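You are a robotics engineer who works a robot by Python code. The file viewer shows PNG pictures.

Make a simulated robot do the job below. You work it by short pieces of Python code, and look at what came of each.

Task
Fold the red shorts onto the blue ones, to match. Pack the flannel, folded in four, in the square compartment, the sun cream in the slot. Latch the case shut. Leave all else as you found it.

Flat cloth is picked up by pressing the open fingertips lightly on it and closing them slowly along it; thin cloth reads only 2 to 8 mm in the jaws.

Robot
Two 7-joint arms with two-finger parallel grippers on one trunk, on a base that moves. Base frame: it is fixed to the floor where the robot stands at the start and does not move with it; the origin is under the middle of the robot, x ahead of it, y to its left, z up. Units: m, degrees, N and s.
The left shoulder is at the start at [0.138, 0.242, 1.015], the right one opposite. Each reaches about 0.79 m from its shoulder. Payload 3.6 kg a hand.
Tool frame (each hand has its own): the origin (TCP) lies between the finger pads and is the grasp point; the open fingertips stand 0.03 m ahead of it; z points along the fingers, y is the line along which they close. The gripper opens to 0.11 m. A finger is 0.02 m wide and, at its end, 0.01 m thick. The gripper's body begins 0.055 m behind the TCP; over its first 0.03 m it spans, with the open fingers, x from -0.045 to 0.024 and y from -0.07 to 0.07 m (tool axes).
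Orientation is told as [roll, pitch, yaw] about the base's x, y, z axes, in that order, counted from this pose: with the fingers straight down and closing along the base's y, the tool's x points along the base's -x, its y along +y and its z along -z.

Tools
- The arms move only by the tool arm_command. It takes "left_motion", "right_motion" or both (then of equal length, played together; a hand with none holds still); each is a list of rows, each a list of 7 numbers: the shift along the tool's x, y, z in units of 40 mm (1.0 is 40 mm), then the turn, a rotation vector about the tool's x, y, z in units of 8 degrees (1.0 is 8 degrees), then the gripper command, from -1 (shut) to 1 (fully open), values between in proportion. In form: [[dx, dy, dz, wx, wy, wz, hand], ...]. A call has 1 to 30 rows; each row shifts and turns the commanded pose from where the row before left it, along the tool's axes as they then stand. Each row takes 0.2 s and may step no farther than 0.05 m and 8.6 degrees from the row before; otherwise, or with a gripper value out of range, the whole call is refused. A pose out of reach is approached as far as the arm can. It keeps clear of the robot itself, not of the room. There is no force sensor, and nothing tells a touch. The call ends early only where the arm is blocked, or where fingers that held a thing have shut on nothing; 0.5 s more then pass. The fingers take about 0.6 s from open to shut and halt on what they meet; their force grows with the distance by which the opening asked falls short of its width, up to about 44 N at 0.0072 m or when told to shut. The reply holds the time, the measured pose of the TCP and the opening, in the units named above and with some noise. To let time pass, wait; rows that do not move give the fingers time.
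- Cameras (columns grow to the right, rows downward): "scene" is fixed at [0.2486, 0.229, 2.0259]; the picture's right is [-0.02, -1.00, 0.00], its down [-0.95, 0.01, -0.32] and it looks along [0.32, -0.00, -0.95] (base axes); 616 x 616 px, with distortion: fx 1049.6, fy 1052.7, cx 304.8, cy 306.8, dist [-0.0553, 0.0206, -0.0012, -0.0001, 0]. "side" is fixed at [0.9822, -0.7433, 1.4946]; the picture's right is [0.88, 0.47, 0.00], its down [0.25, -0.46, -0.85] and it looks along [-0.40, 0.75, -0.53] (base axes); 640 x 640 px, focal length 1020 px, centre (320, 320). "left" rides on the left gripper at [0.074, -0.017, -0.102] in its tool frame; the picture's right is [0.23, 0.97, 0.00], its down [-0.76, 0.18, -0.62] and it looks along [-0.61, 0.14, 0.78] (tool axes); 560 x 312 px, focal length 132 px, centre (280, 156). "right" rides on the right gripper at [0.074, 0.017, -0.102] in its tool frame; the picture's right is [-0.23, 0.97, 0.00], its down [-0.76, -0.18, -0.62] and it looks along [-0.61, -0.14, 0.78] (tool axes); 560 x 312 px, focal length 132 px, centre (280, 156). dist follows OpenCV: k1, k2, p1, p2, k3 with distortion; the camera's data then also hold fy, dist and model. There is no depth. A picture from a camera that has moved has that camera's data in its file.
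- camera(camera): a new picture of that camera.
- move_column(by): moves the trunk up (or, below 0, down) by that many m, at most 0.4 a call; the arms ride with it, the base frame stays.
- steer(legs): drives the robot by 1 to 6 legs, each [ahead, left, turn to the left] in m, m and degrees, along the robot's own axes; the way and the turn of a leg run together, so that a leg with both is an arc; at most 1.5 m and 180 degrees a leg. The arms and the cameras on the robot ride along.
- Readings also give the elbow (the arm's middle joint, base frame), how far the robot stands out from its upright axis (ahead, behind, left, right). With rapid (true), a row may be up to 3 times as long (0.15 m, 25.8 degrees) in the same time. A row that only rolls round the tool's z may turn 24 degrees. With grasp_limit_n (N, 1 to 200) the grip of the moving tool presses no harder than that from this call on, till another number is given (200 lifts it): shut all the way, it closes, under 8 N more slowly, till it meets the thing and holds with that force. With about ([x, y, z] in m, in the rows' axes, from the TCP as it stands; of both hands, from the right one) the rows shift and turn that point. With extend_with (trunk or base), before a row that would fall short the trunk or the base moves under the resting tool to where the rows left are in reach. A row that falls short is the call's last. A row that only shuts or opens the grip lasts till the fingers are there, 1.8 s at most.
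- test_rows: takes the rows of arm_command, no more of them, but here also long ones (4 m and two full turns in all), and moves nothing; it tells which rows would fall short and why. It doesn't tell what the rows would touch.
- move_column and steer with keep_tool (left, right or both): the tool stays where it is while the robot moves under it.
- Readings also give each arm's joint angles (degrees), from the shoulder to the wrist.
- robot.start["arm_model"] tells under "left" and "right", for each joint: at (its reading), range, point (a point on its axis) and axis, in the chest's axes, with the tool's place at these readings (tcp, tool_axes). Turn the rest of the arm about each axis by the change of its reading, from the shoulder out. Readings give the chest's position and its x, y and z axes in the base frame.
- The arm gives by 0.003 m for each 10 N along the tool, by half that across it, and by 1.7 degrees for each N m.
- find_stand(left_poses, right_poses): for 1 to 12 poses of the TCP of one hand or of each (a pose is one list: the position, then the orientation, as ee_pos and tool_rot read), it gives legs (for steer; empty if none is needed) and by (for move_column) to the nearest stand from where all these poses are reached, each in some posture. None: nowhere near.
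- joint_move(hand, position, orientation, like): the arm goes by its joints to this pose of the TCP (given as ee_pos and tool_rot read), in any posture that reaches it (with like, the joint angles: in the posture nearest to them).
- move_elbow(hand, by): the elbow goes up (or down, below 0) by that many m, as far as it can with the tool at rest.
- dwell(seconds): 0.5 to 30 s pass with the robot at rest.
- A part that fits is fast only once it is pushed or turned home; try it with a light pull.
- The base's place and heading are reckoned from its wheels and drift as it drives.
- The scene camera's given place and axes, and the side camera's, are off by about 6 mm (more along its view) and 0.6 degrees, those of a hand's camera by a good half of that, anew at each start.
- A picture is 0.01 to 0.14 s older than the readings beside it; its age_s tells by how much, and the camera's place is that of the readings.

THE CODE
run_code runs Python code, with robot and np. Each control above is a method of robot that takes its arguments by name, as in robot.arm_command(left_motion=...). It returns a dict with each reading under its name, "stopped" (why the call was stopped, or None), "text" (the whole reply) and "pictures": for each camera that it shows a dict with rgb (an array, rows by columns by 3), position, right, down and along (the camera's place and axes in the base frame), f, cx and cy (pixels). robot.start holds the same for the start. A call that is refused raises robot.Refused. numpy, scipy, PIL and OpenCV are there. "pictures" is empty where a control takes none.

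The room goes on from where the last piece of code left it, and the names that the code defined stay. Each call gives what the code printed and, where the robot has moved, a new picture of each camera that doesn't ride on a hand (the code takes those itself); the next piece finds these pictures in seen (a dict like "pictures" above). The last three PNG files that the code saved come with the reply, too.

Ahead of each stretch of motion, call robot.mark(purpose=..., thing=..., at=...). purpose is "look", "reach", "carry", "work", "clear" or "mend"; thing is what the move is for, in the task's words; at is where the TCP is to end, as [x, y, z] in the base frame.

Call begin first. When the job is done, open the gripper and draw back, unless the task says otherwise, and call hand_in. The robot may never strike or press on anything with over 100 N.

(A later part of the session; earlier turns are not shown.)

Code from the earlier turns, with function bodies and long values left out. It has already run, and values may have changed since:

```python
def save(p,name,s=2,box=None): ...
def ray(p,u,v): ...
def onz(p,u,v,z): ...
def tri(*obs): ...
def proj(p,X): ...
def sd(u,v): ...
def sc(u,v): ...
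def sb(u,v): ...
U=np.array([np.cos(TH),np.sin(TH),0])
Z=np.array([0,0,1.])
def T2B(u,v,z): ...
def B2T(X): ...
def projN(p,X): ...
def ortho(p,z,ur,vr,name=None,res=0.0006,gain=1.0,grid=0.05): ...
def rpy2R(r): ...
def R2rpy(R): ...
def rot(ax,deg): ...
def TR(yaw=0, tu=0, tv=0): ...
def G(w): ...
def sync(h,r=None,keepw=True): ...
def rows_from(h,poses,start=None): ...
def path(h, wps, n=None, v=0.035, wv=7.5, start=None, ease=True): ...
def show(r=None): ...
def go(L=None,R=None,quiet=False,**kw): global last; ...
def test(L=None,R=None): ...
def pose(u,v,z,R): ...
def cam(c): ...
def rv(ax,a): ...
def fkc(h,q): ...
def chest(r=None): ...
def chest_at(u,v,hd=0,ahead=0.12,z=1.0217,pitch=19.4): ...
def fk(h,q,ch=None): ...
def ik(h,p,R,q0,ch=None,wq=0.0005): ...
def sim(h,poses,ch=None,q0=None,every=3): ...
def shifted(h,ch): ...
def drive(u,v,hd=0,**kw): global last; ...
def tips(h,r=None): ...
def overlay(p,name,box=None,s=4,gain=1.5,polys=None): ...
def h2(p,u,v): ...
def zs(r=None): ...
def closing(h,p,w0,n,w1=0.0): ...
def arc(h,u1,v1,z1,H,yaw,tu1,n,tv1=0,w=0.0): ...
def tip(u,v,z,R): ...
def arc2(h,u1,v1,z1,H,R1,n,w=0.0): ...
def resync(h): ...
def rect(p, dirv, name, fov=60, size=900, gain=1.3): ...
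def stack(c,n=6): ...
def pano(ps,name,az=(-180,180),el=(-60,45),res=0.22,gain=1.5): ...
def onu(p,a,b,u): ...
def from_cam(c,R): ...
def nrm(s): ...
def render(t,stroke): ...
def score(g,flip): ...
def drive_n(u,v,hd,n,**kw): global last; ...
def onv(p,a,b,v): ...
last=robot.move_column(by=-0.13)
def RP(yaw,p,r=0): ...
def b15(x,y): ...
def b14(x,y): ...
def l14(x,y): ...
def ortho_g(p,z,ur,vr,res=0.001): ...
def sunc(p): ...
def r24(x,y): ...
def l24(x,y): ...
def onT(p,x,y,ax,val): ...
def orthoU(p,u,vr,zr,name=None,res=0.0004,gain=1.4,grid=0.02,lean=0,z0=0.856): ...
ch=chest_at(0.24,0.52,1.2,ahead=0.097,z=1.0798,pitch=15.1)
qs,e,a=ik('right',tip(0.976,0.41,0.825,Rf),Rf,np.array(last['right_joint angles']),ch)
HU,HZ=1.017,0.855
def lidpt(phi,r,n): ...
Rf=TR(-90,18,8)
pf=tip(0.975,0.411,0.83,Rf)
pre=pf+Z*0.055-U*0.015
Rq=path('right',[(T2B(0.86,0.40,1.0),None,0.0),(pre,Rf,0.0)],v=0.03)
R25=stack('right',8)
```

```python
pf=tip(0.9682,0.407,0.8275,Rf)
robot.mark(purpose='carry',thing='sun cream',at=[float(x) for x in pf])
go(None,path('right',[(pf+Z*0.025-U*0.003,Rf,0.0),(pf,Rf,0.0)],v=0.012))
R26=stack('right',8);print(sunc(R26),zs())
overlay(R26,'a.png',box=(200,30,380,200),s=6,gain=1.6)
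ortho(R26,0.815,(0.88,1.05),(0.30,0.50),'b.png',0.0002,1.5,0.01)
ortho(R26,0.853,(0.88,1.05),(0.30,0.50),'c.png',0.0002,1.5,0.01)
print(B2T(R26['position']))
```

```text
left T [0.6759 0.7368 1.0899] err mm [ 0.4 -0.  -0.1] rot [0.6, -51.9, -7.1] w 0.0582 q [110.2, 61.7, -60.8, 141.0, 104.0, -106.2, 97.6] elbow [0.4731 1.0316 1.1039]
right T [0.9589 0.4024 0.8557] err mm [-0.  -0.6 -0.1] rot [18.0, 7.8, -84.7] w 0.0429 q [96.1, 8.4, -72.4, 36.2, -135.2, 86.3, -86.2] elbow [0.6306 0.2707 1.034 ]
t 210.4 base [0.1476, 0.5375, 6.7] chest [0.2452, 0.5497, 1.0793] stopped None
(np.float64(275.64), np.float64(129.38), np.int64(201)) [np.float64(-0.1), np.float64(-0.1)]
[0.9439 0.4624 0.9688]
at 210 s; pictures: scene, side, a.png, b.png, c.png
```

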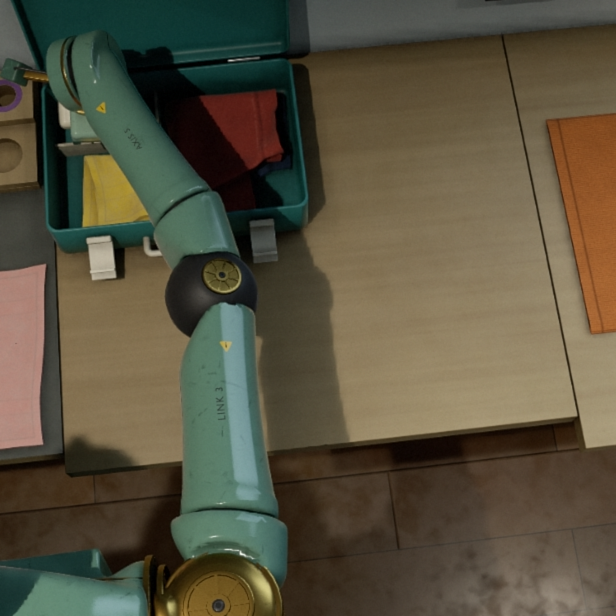

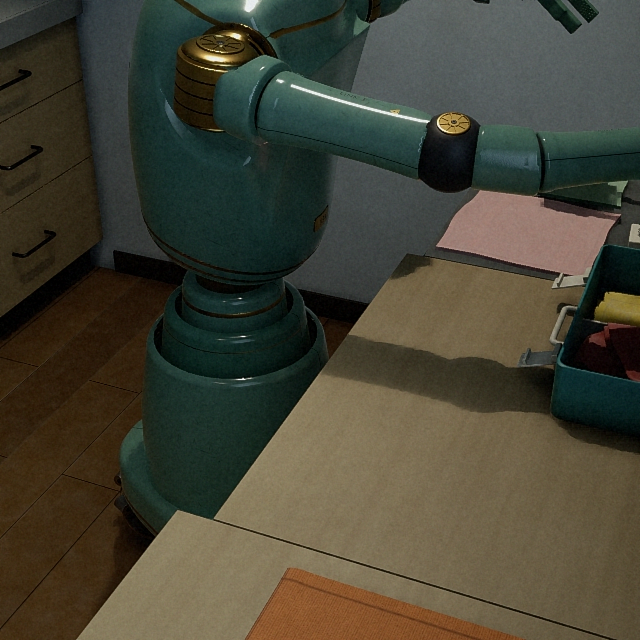

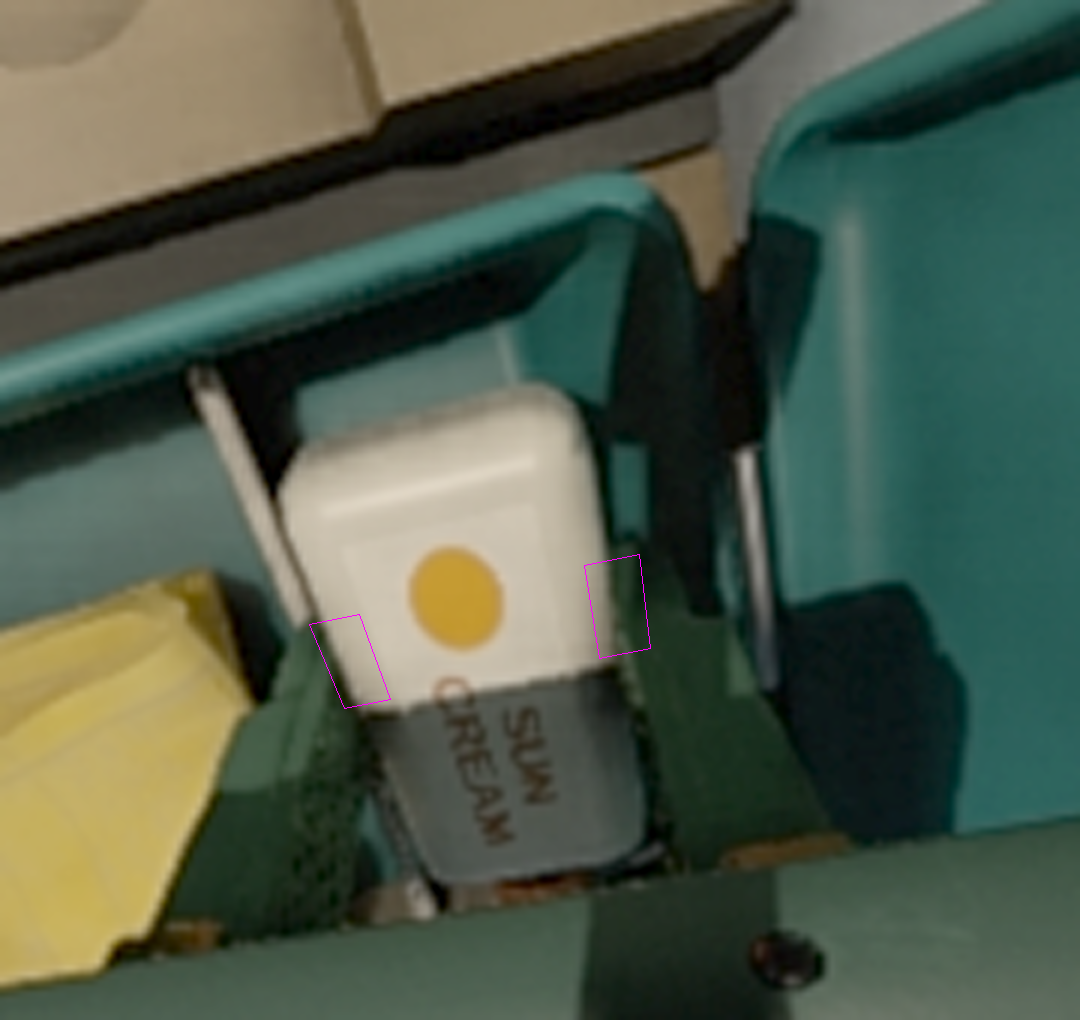

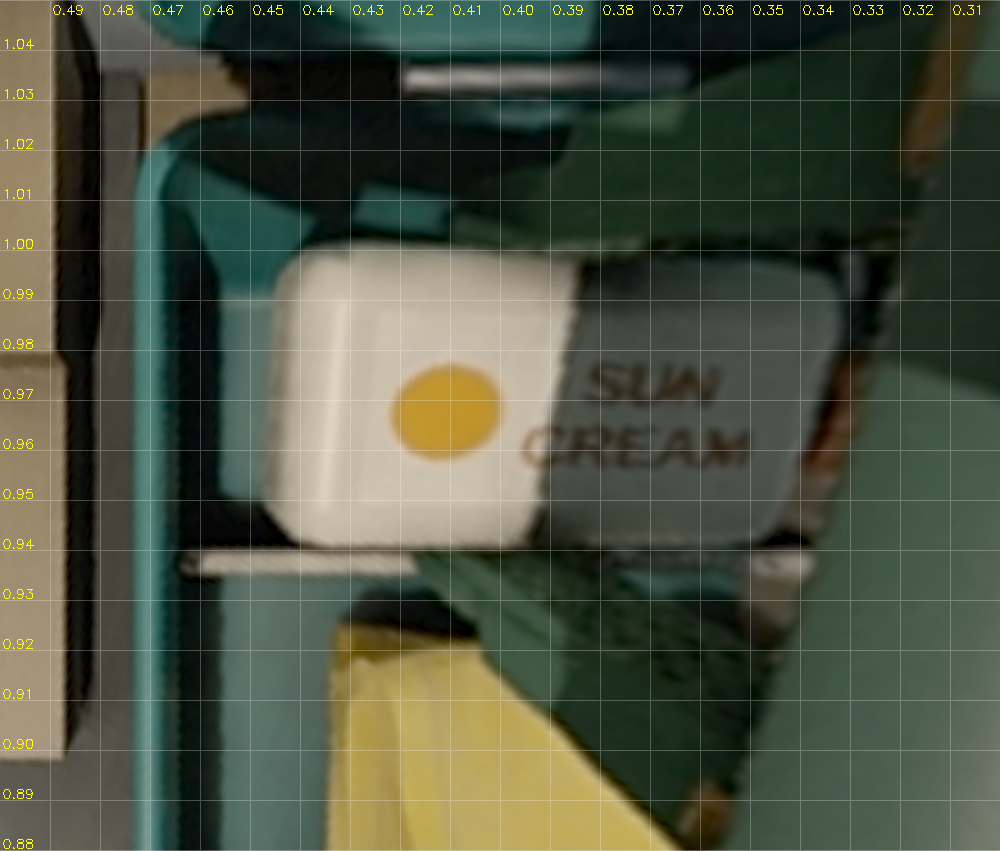

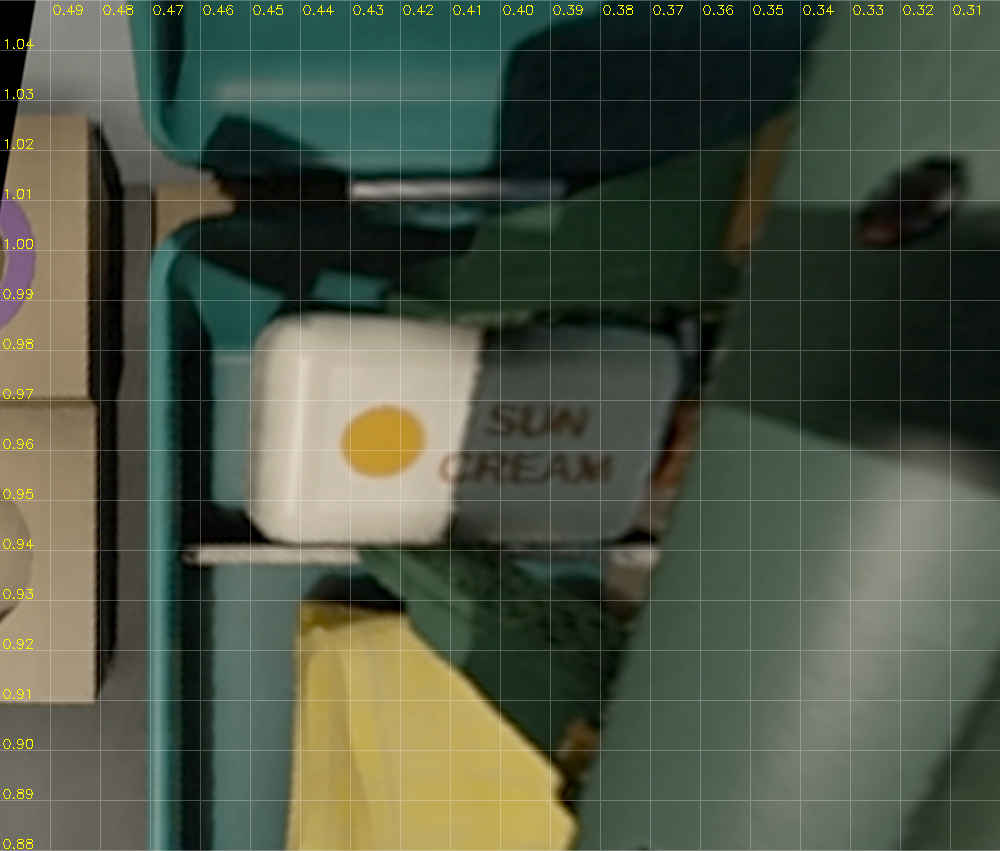

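```python
p1=pf+U*0.0008-Z*0.002
go(None,[(p1,Rf,0.0),(p1,Rf,0.0)],quiet=True);print(zs(),B2T(np.array(last['right_ee_pos'])-p1))
robot.mark(purpose='clear',thing='sun cream',at=[float(x) for x in p1])
go(None,[(p1,Rf,0.0495),(p1,Rf,0.0495)])
R27=stack('right',6)
overlay(R27,'a.png',box=(200,30,380,200),s=6,gain=1.8)
ortho(R27,0.806,(0.88,1.05),(0.30,0.50),'b.png',0.0002,1.8,0.01)
```

```text
[np.float64(-0.2), np.float64(-0.4)] [ 0.0002 -0.0001 -0.0004]
left T [0.6757 0.7368 1.0899] err mm [ 0.2 -0.  -0.1] rot [0.6, -51.9, -7.1] w 0.0582 q [110.1, 61.7, -60.8, 141.0, 104.0, -106.2, 97.6] elbow [0.473  1.0312 1.1028]
right T [0.9597 0.4032 0.8538] err mm [-0.1  0.1  0. ] rot [17.9, 7.8, -84.7] w 0.0499 q [96.0, 7.8, -72.4, 35.1, -135.0, 86.0, -86.6] elbow [0.6302 0.274  1.034 ]
t 212.0 base [0.1476, 0.5375, 6.7] chest [0.245, 0.5496, 1.0793] stopped None
at 212 s; pictures: scene, side, a.png, b.png
```

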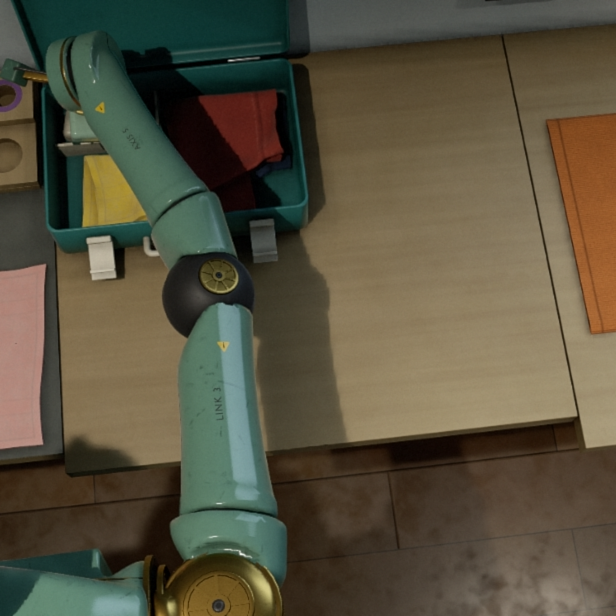

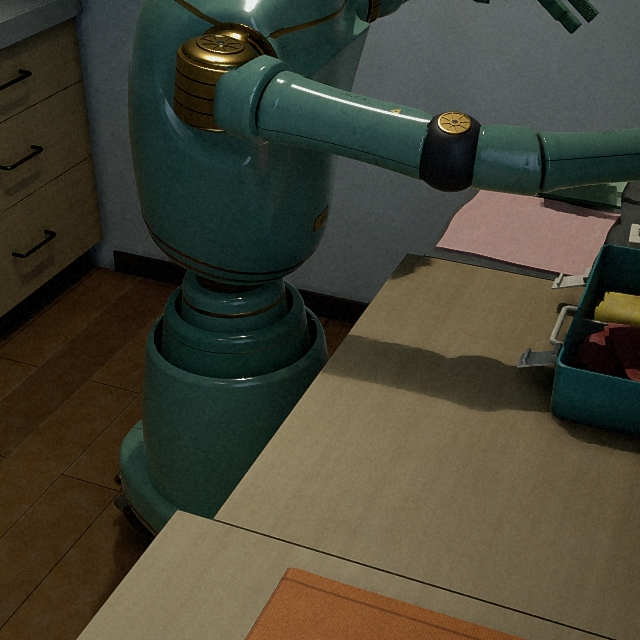

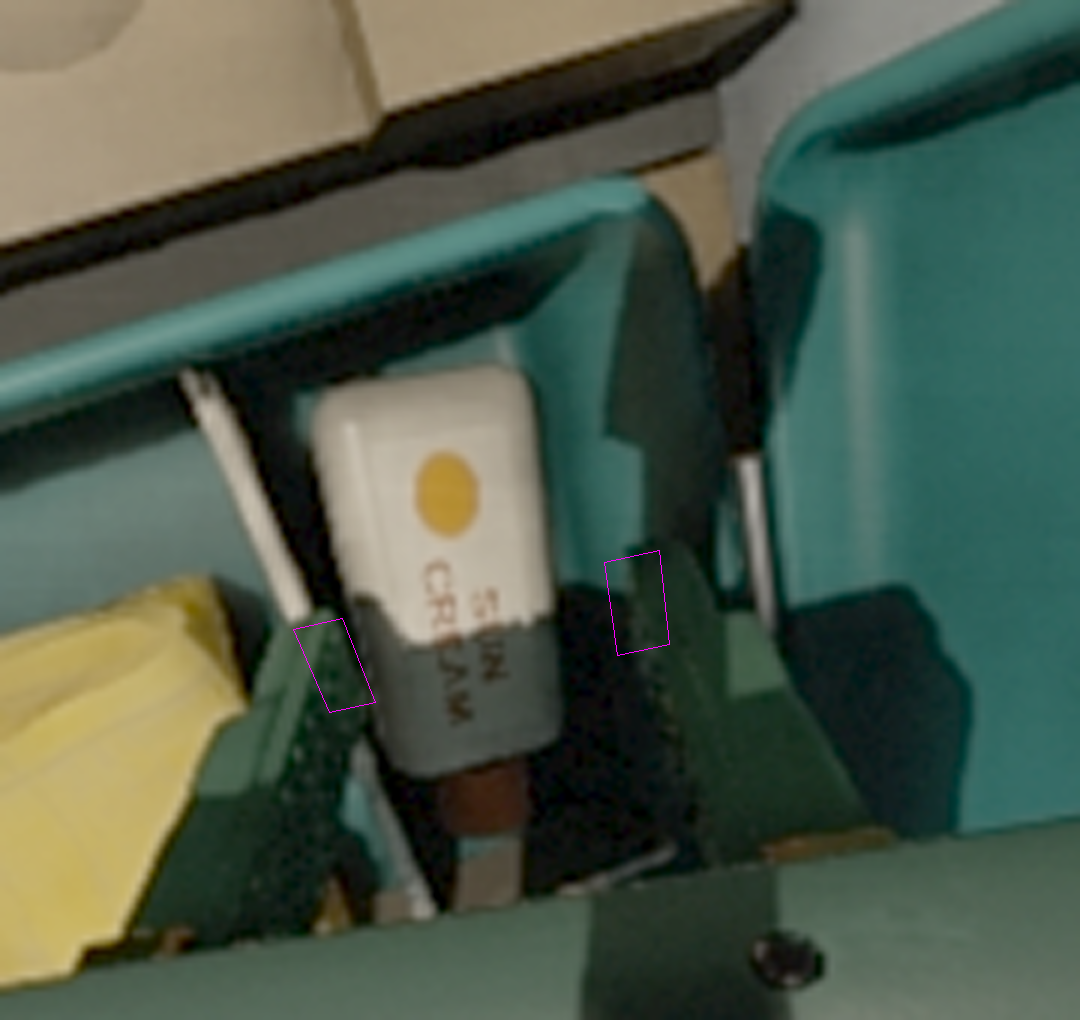

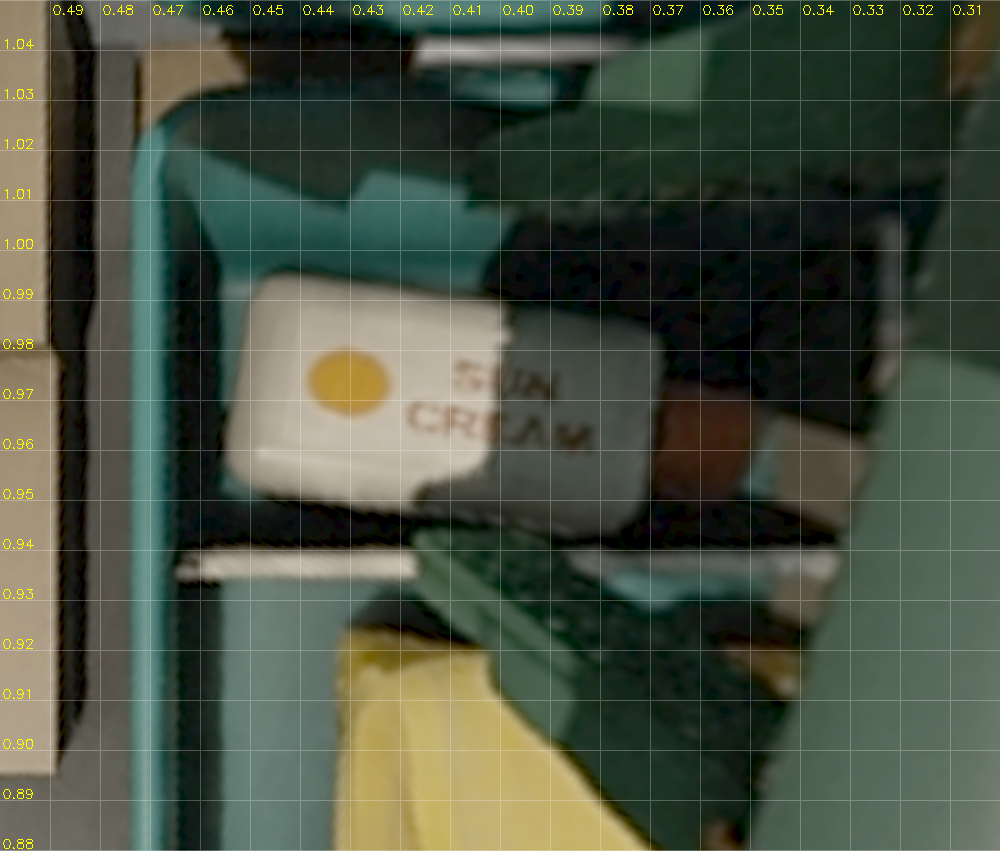

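```python
HU,HZ=1.012,0.853;vc=0.310
Ra=TR(-180,50,0)
Rm=TR(-125,30,4)
u,z=lidpt(96,0.222,0.006);print(u,z)
C=T2B(u,vc,z)
pg=C-Ra[:,2]*0.022   # TCP: pivot 8 mm behind the fingertips
pv=pg-Ra[:,2]*0.055
Rq=path('right',[(p1-Rf[:,2]*0.06,Rf,0.0495),(tip(0.925,0.36,1.02,Rm),Rm,0.07),(pv,Ra,0.085)],v=0.032,wv=7.3)
arc=[]
for phi in np.linspace(96,0,13):
    u,z=lidpt(phi,0.222,0.006);R_=TR(-180,50-5*(96-phi)/96,0);arc.append((T2B(u,vc,z)-R_[:,2]*0.022,R_,0))
full=Rq+path('right',[(pg,Ra,0.085)],start=list(Rq[-1]))
sim('right',full+arc,every=2);print(len(Rq),len(full))
t=test(None,full)
t=test(None,[Rq[i] for i in range(1,len(Rq),2)]+[full[-1]]+arc)
```

```text
1.0411724502176287 1.0731566899921507
0 [0.9547 0.4014 0.8679] [  97.   10.  -73.   40. -135.   88.  -85.] err 0.0 0.0 elb [0.63 0.26 1.04]
2 [0.9377 0.3926 0.9232] [ 101.   17.  -73.   53. -137.   95.  -79.] err 0.0 0.0 elb [0.63 0.22 1.06]
4 [0.9224 0.3786 0.9817] [ 104.   23.  -71.   65. -141.  101.  -63.] err 0.0 0.0 elb [0.62 0.19 1.08]
6 [0.9115 0.3635 1.032 ] [ 108.   26.  -70.   72. -145.  106.  -49.] err 0.0 0.0 elb [0.61 0.17 1.1 ]
8 [0.911  0.351  1.0625] [ 108.   28.  -67.   75. -148.  107.  -37.] err 0.0 0.0 elb [0.61 0.16 1.1 ]
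10 [0.9198 0.3388 1.0883] [ 108.   29.  -63.   75. -152.  106.  -26.] err 0.0 0.0 elb [0.61 0.16 1.1 ]
12 [0.9376 0.327  1.1087] [ 108.   28.  -59.   72. -156.  103.  -16.] err 0.0 0.0 elb [0.61 0.16 1.1 ]
14 [0.964  0.3158 1.1207] [ 107.   25.  -56.   67. -161.   99.   -5.] err 0.0 0.0 elb [0.61 0.18 1.1 ]
16 [0.9822 0.31   1.1227] [ 107.   23.  -55.   62. -163.   95.    1.] err 0.0 0.0 elb [0.62 0.19 1.1 ]
18 [1.0033 0.31   1.105 ] [ 106.   20.  -53.   55. -163.   89.    1.] err 0.0 0.0 elb [0.62 0.2  1.09]
20 [1.0243 0.31   1.0873] [ 105.   16.  -52.   46. -162.   83.   -1.] err 0.0 0.0 elb [0.63 0.22 1.09]
22 [0.9935 0.31   1.0893] [ 103.   22.  -54.   61. -163.   91.    3.] err 0.0 0.0 elb [0.62 0.19 1.08]
24 [0.9326 0.31   1.0805] [ 101.   33.  -58.   83. -163.  100.   10.] err 0.0 0.0 elb [0.6  0.14 1.07]
26 [0.8765 0.31   1.0551] [  99.   41.  -61.  100. -163.  105.   18.] err 0.0 0.0 elb [0.58 0.1  1.06]
28 [0.8297 0.31   1.0153] [  96.   48.  -66.  114. -163.  104.   27.] err 0.0 0.0 elb [0.55 0.07 1.05]
30 [0.7957 0.31   0.964 ] [  98.   53.  -77.  123. -163.   98.   40.] err 0.0 0.0 elb [0.53 0.05 1.05]
32 [0.7773 0.31   0.9053] [ 111.   55. -104.  126. -163.   84.   60.] err 0.0 0.0 elb [0.53 0.05 1.09]
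33 [0.7744 0.31   0.8746] [ 124.   49. -126.  125. -163.   73.   77.] err 0.0 0.0 elb [0.54 0.07 1.13]
17 21
every row is in reach
every row is in reach
at 212 s; pictures: scene, side
```

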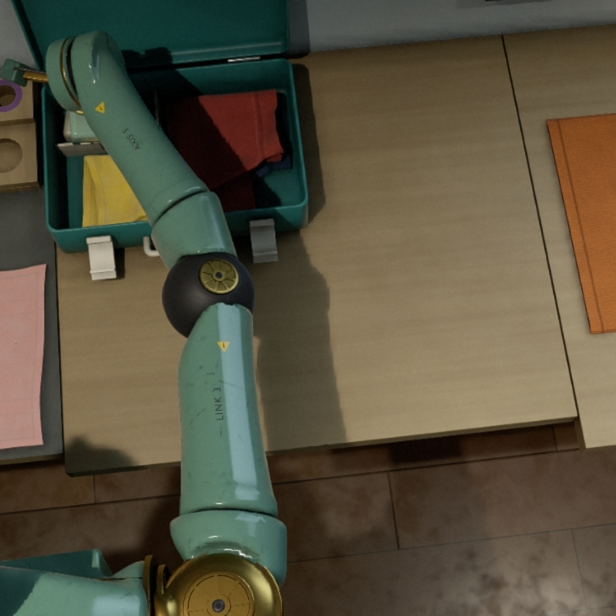

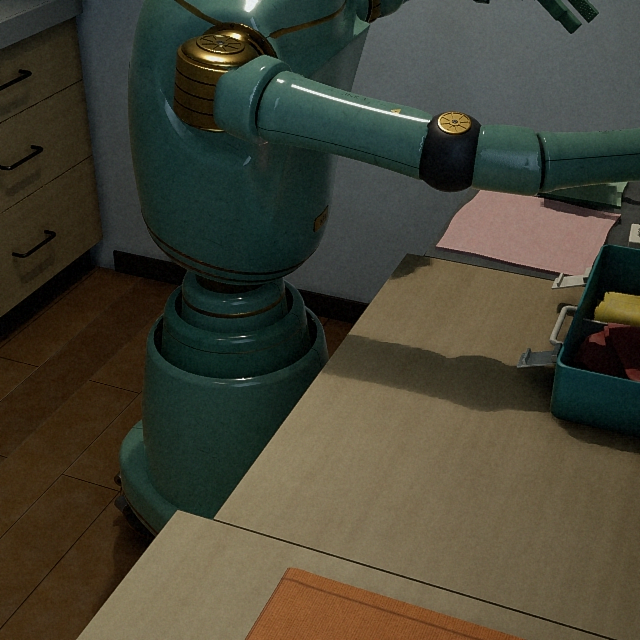

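```python
sc=cam('scene')
print(proj(sc,R27['position']),proj(sc,np.array(last['right_ee_pos'])),proj(sc,np.array(last['right_ee_pos'])-0.19*Rf[:,2]))
overlay(sc,'a.png',box=(0,0,160,160),s=6,gain=1.2,polys=[])
```

```text
[17.8787 74.1279] [ 87.9719 106.323 ] [81.4007 69.0391]
at 212 s; pictures: a.png
```

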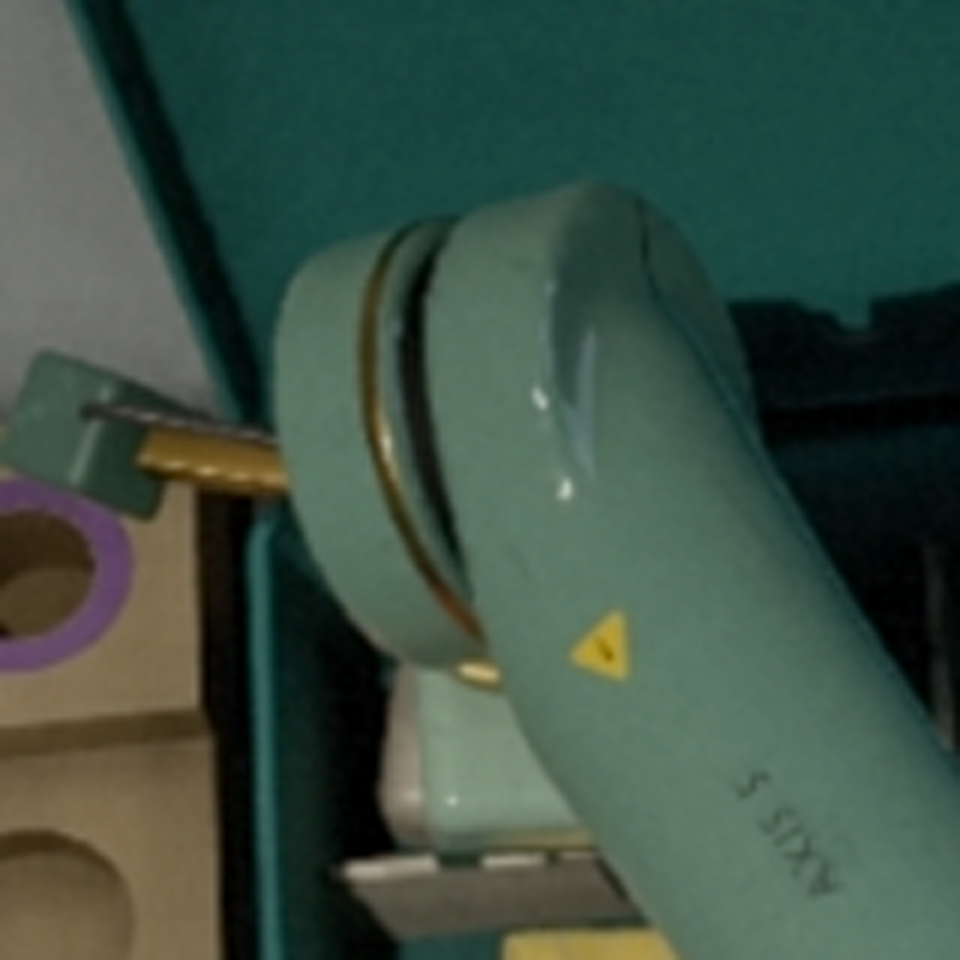

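```python
robot.mark(purpose='reach',thing='case lid',at=[float(x) for x in pg])
go(None,Rq)
R28=stack('right',8)
overlay(R28,'a.png',s=2,gain=1.4)
overlay(R28,'b.png',box=(200,40,380,190),s=6,gain=1.4)
ortho(R28,1.075,(0.97,1.09),(0.17,0.45),'c.png',0.00025,1.4,0.01)
print(B2T(R28['position']))
```

```text
left T [0.6758 0.7367 1.09  ] err mm [ 0.3 -0.1  0. ] rot [0.6, -51.9, -7.1] w 0.0582 q [110.3, 61.7, -60.8, 141.0, 104.1, -106.3, 97.6] elbow [0.473  1.0312 1.1028]
right T [0.9817 0.3093 1.1223] err mm [-0.5 -0.7 -0.4] rot [0.0, 50.1, -174.3] w 0.084 q [115.4, 27.2, -73.7, 62.6, -145.5, 85.2, 11.4] elbow [0.6062 0.1697 1.134 ]
t 216.0 base [0.1476, 0.5375, 6.7] chest [0.2453, 0.5496, 1.0789] stopped None
[0.9506 0.2928 1.2462]
at 216 s; pictures: scene, side, a.png, b.png, c.png
```

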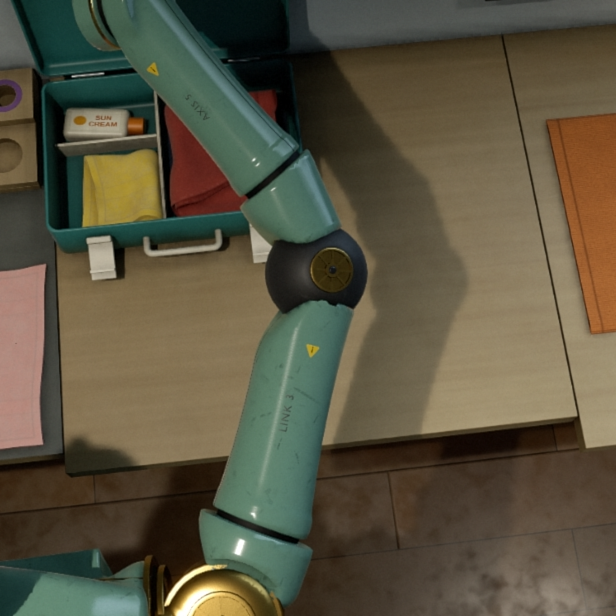

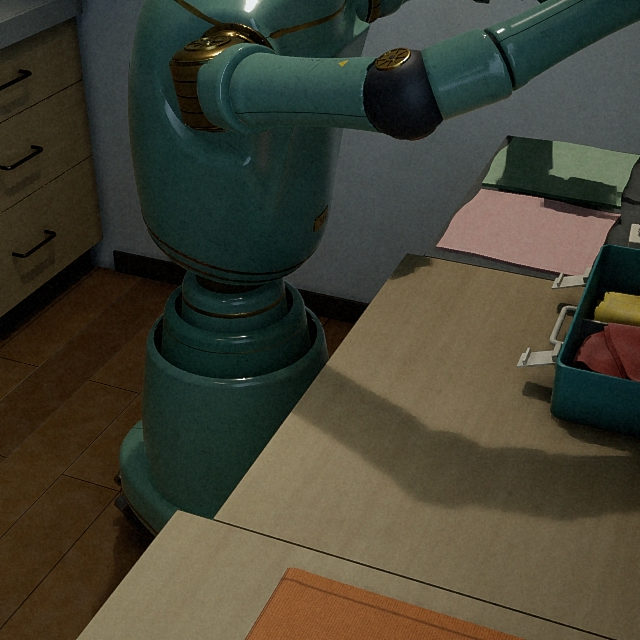

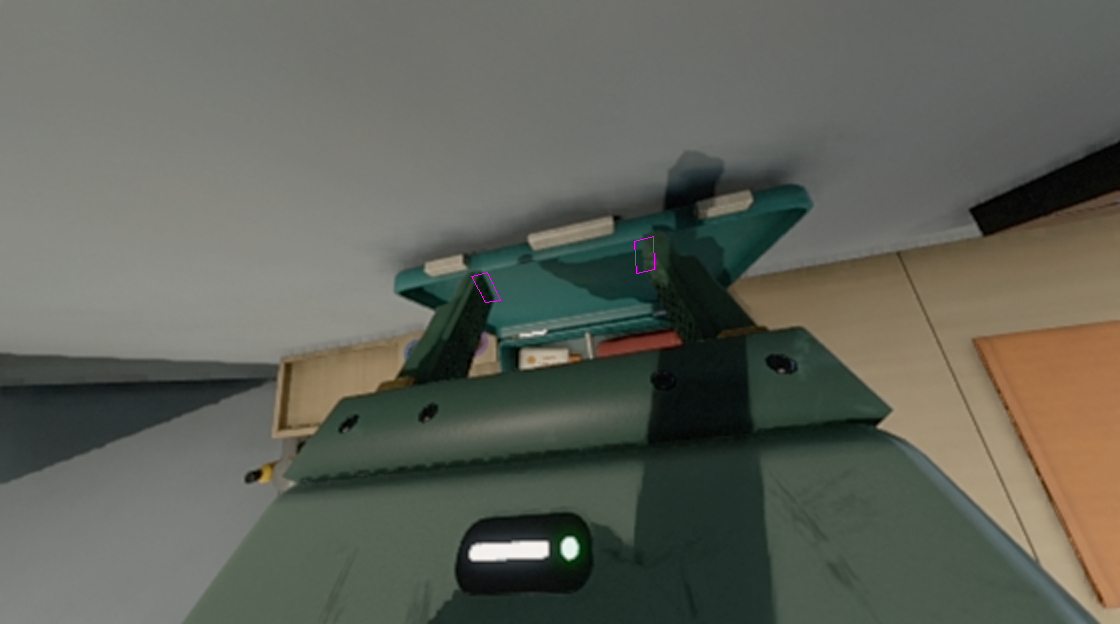

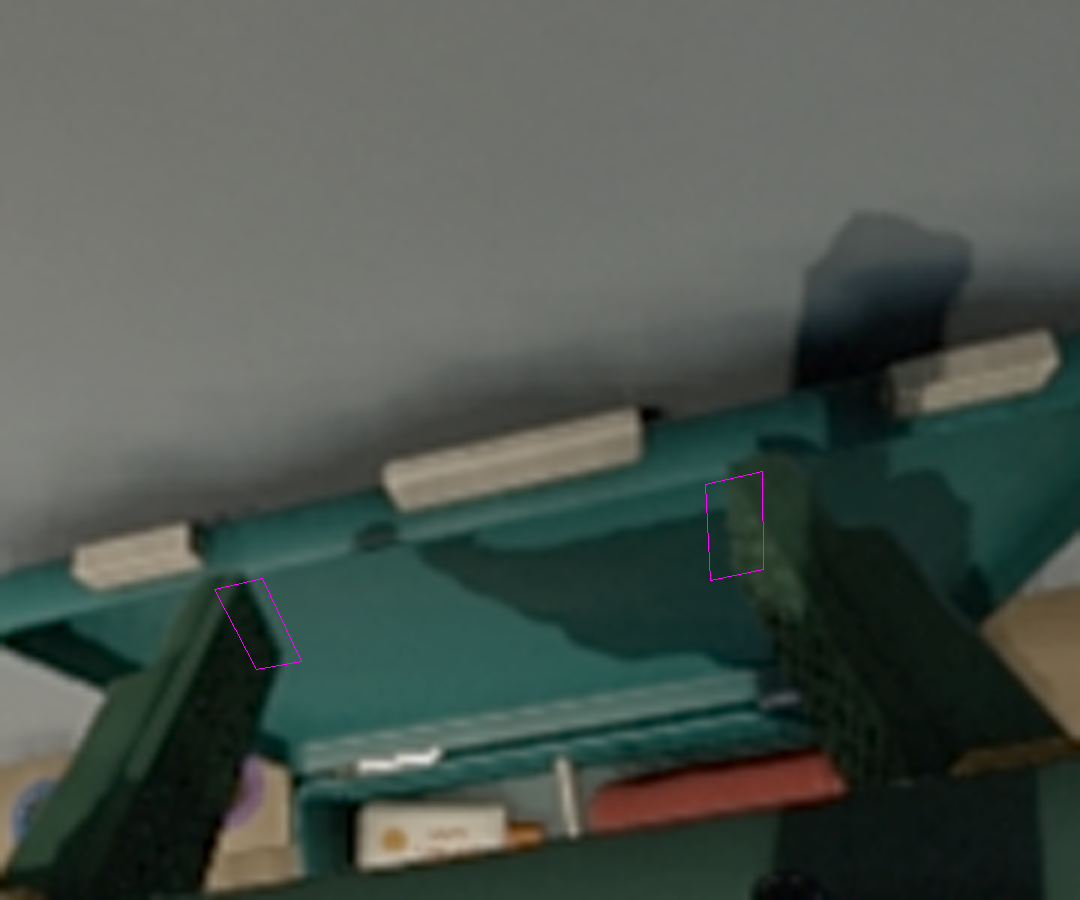

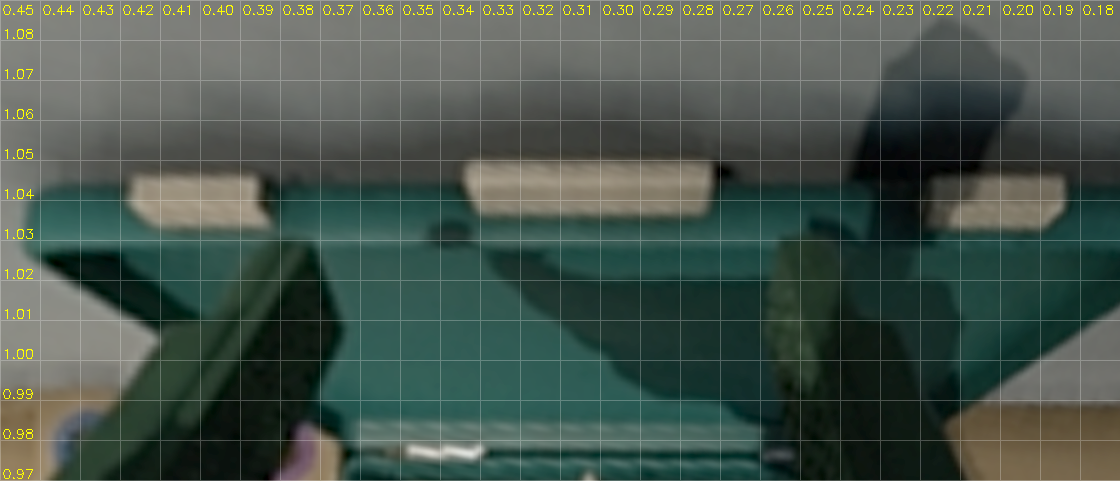

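```python
vc=0.304
piv=np.array([-0.004,0,0.025])
def tabpose(u,z,p,pv=piv,v=None):
    R_=TR(-180,p,0);return T2B(u,vc if v is None else v,z)-R_@pv,R_
pg,Ra=tabpose(1.0435,1.0745,62)
print(B2T(pg),B2T(pg+Ra@np.array([0.01,0,0.03])),B2T(pg+Ra@np.array([-0.01,0,0.03])),Ra[:,0])
robot.mark(purpose='reach',thing='case lid',at=[float(x) for x in pg])
go(None,path('right',[(pg-Ra[:,2]*0.022+Z*0.003,Ra,0.08)],v=0.015,wv=4))
R29=stack('right',8)
overlay(R29,'b.png',box=(200,60,380,190),s=6,gain=1.4)
ortho(R29,1.075,(0.97,1.09),(0.17,0.45),'c.png',0.00025,1.4,0.01)
print(B2T(R29['position']))
```

```text
[1.0233 0.304  1.0898] [1.0545 0.304  1.0845] [1.0451 0.304  1.0669] [0.4673 0.045  0.8829]
left T [0.6757 0.7369 1.09  ] err mm [0.2 0.1 0. ] rot [0.6, -51.9, -7.1] w 0.0582 q [110.3, 61.7, -60.8, 141.0, 104.2, -106.3, 97.6] elbow [0.473  1.0312 1.1028]
right T [1.0034 0.3044 1.1026] err mm [-0.5  0.4 -0.5] rot [0.3, 61.9, -174.5] w 0.08 q [110.4, 30.5, -75.5, 68.5, -152.2, 70.1, 25.3] elbow [0.6045 0.1537 1.1068]
t 217.4 base [0.1476, 0.5375, 6.7] chest [0.245, 0.5496, 1.0787] stopped None
[0.9482 0.2885 1.2179]
at 217 s; pictures: scene, side, b.png, c.png
```

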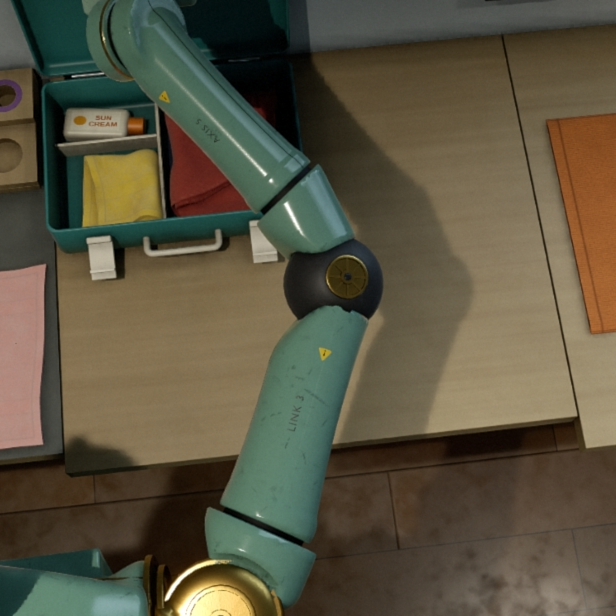

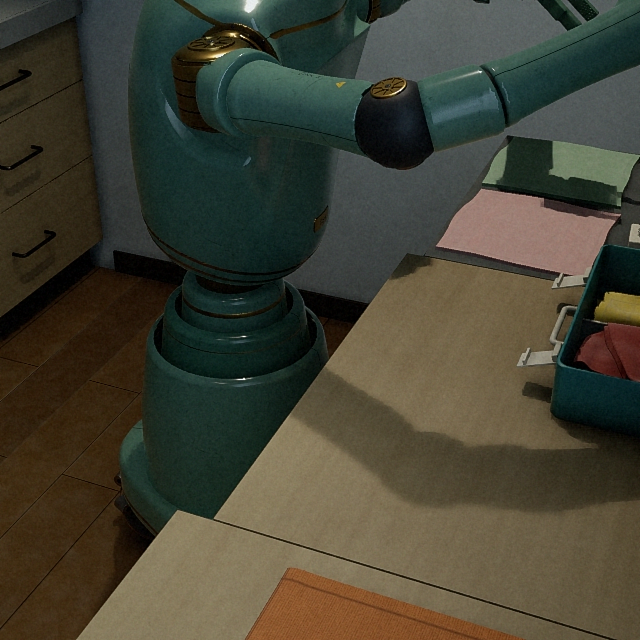

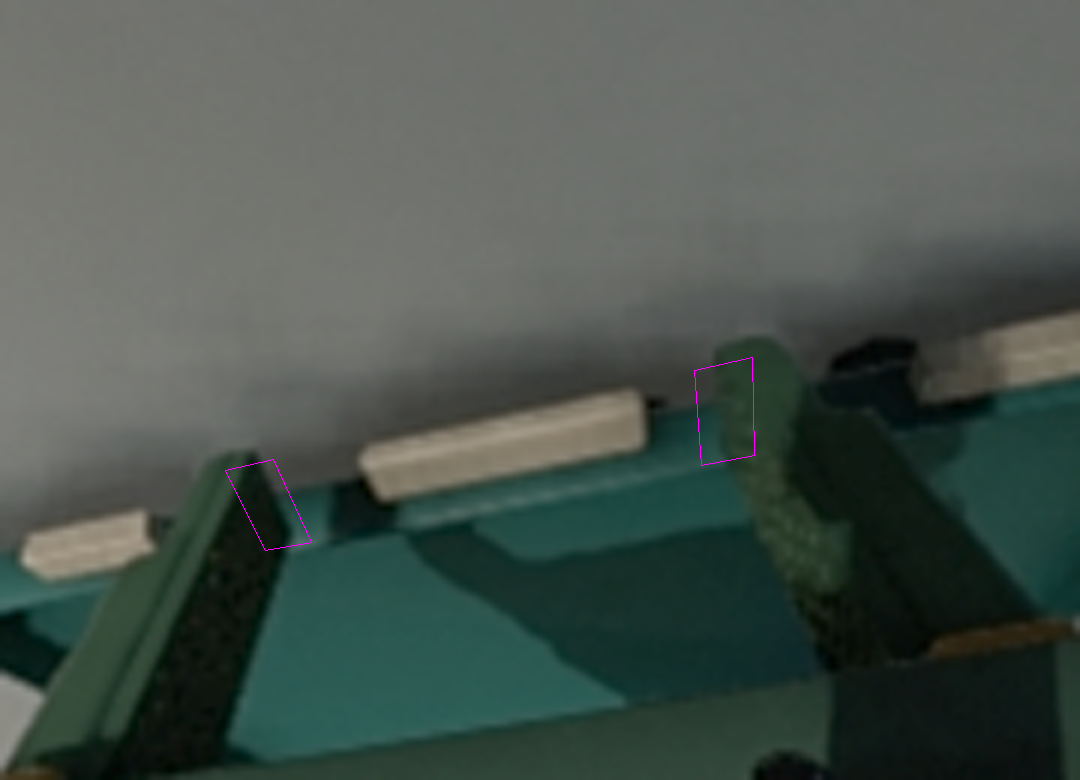

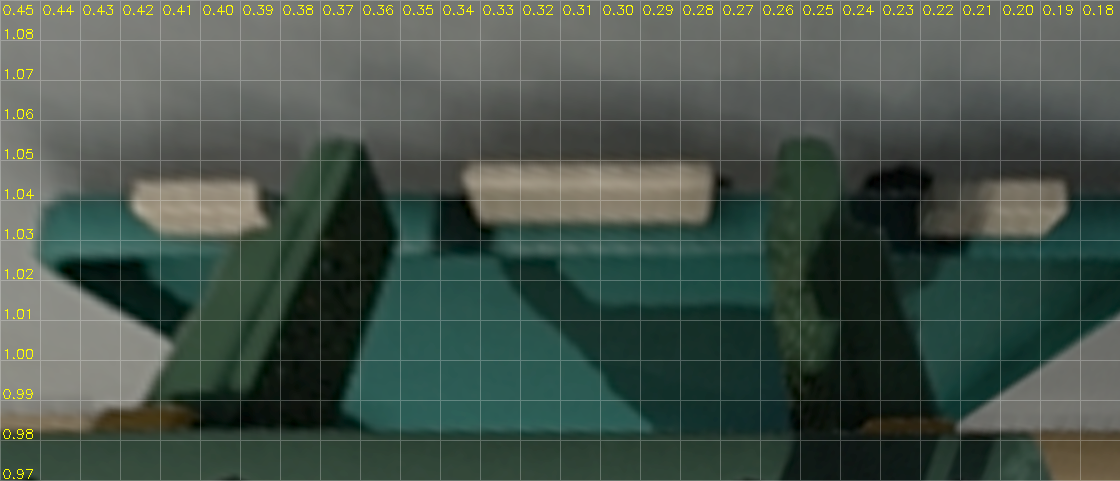

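```python
pg,Ra=tabpose(1.0427,1.0738,62,v=0.3038)
go(None,path('right',[(pg,Ra,0.072)],v=0.008))
R30=stack('right',4)
e=B2T(np.array(last['right_ee_pos'])-pg);print(e)
if np.linalg.norm(e)<0.003:
    go(None,[(pg,Ra,0.0)],grasp_limit_n=10)
R31=stack('right',4)
overlay(R30,'a.png',box=(200,60,380,190),s=6,gain=1.6)
overlay(R31,'b.png',box=(200,60,380,190),s=6,gain=1.6)
```

```text
left T [0.6757 0.7367 1.09  ] err mm [ 0.2 -0.1  0. ] rot [0.6, -51.9, -7.1] w 0.0582 q [110.3, 61.7, -60.8, 141.0, 104.2, -106.3, 97.6] elbow [0.473  1.0312 1.1028]
right T [1.0221 0.3037 1.0888] err mm [-0.4 -0.1 -0.3] rot [0.3, 61.8, -174.4] w 0.073 q [108.8, 27.6, -74.8, 61.9, -151.1, 66.1, 23.7] elbow [0.611  0.1682 1.1   ]
t 218.9 base [0.1476, 0.5375, 6.7] chest [0.245, 0.5495, 1.0787] stopped None
[-0.0004 -0.0001 -0.0003]
left T [0.6758 0.7372 1.0899] err mm [ 0.2  0.4 -0.1] rot [0.5, -51.9, -7.1] w 0.0582 q [110.3, 61.7, -60.8, 141.0, 104.2, -106.3, 97.6] elbow [0.473  1.0312 1.1028]
right T [1.0216 0.3047 1.0893] err mm [-0.9  0.9  0.2] rot [0.5, 62.1, -174.2] w 0.0598 q [108.7, 27.8, -74.8, 62.5, -151.6, 66.0, 24.2] elbow [0.6109 0.1671 1.1   ]
t 220.2 base [0.1476, 0.5376, 6.7] chest [0.245, 0.5499, 1.0787] stopped None
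at 220 s; pictures: scene, side, a.png, b.png
```

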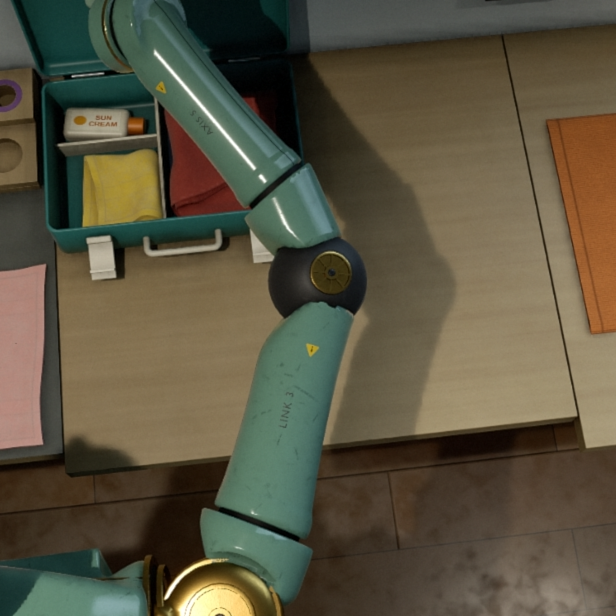

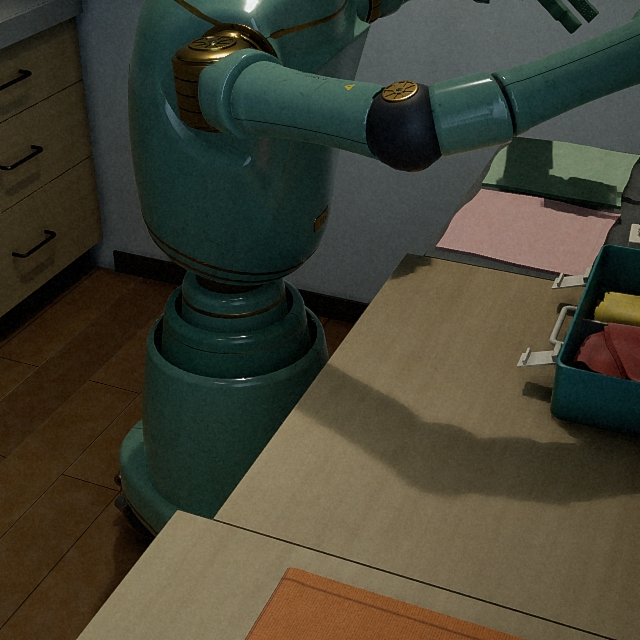

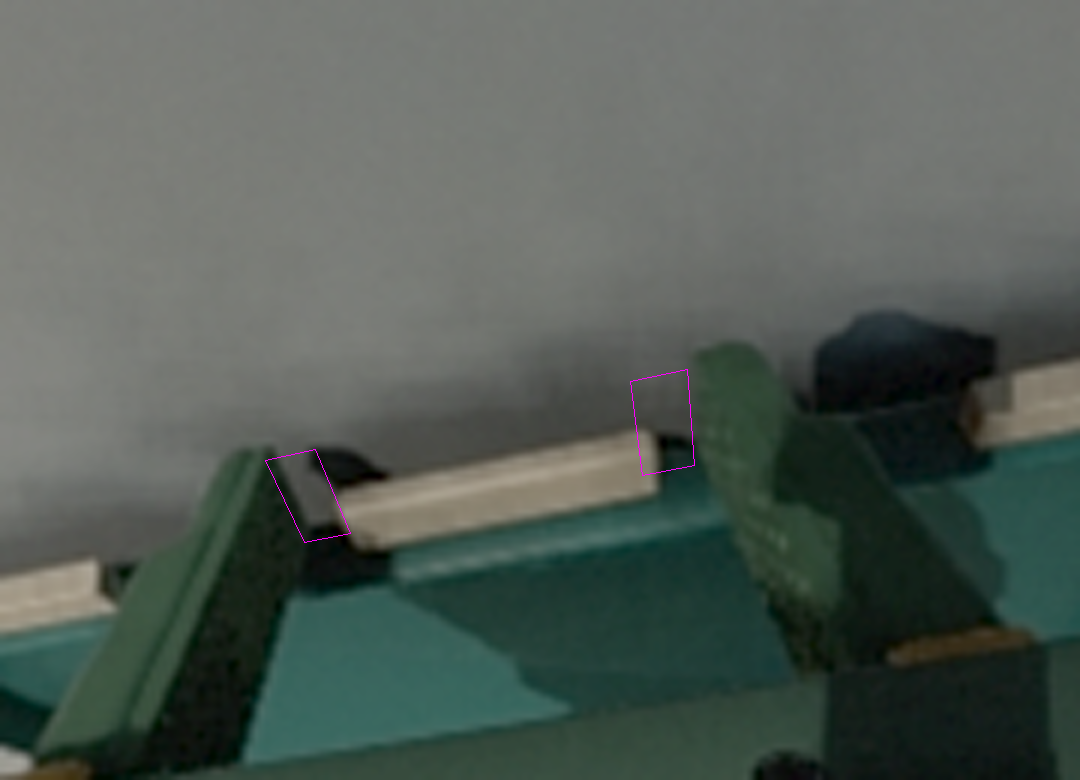

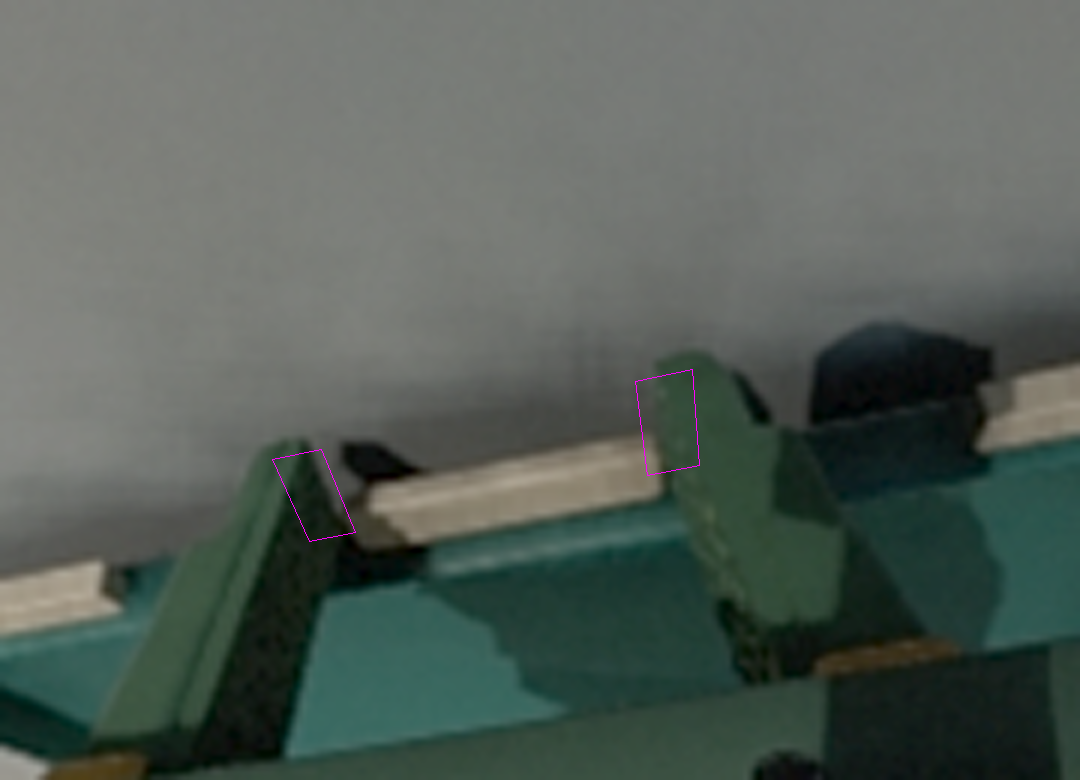

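```python
r0=np.hypot(1.0427-HU,1.0738-HZ);a0=np.degrees(np.arctan2(1.0738-HZ,HU-1.0427));print(r0,a0)
def lidpose(a,dr=0):
    s=(a0-a)/(a0-2.5)
    p=62+(48-62)*s
    pv_=piv+np.array([0.004,0,0])*np.clip((s-0.45)/0.5,0,1)
    r=r0-0.001*np.sin(np.pi*min(s,1))+dr
    P_,R_=tabpose(HU-r*np.cos(np.radians(a)),HZ+r*np.sin(np.radians(a)),p,pv_,0.3045+0.0015*s)
    return (P_,R_,0.0)
def ease(n): 
    x=np.linspace(0,1,n+1)[1:];return 0.5*x+0.5*(3*x**2-2*x**3)
A1=[lidpose(a0+(50-a0)*s) for s in ease(10)]
A2=[lidpose(50+(2.5-50)*s) for s in ease(11)]
t=test(None,A1+A2)
robot.mark(purpose='work',thing='case lid',at=[float(x) for x in A2[-1][0]])
if 'every row' in t['text']:
    go(None,A1)
    R32=stack('right',4);overlay(R32,'a.png',box=(200,60,380,190),s=6,gain=1.6)
```

```text
0.22292404536074623 97.91564855696447
right hand would fall short: row 21 (row 21: joint 3, 5 at its end (1 is at the shoulder); short by 0.012 m and 0.0 degrees; another posture of the arm reaches the last pose; with extend_with the robot looks for a place from which the rows are in reach)
at 220 s; pictures: scene, side
```

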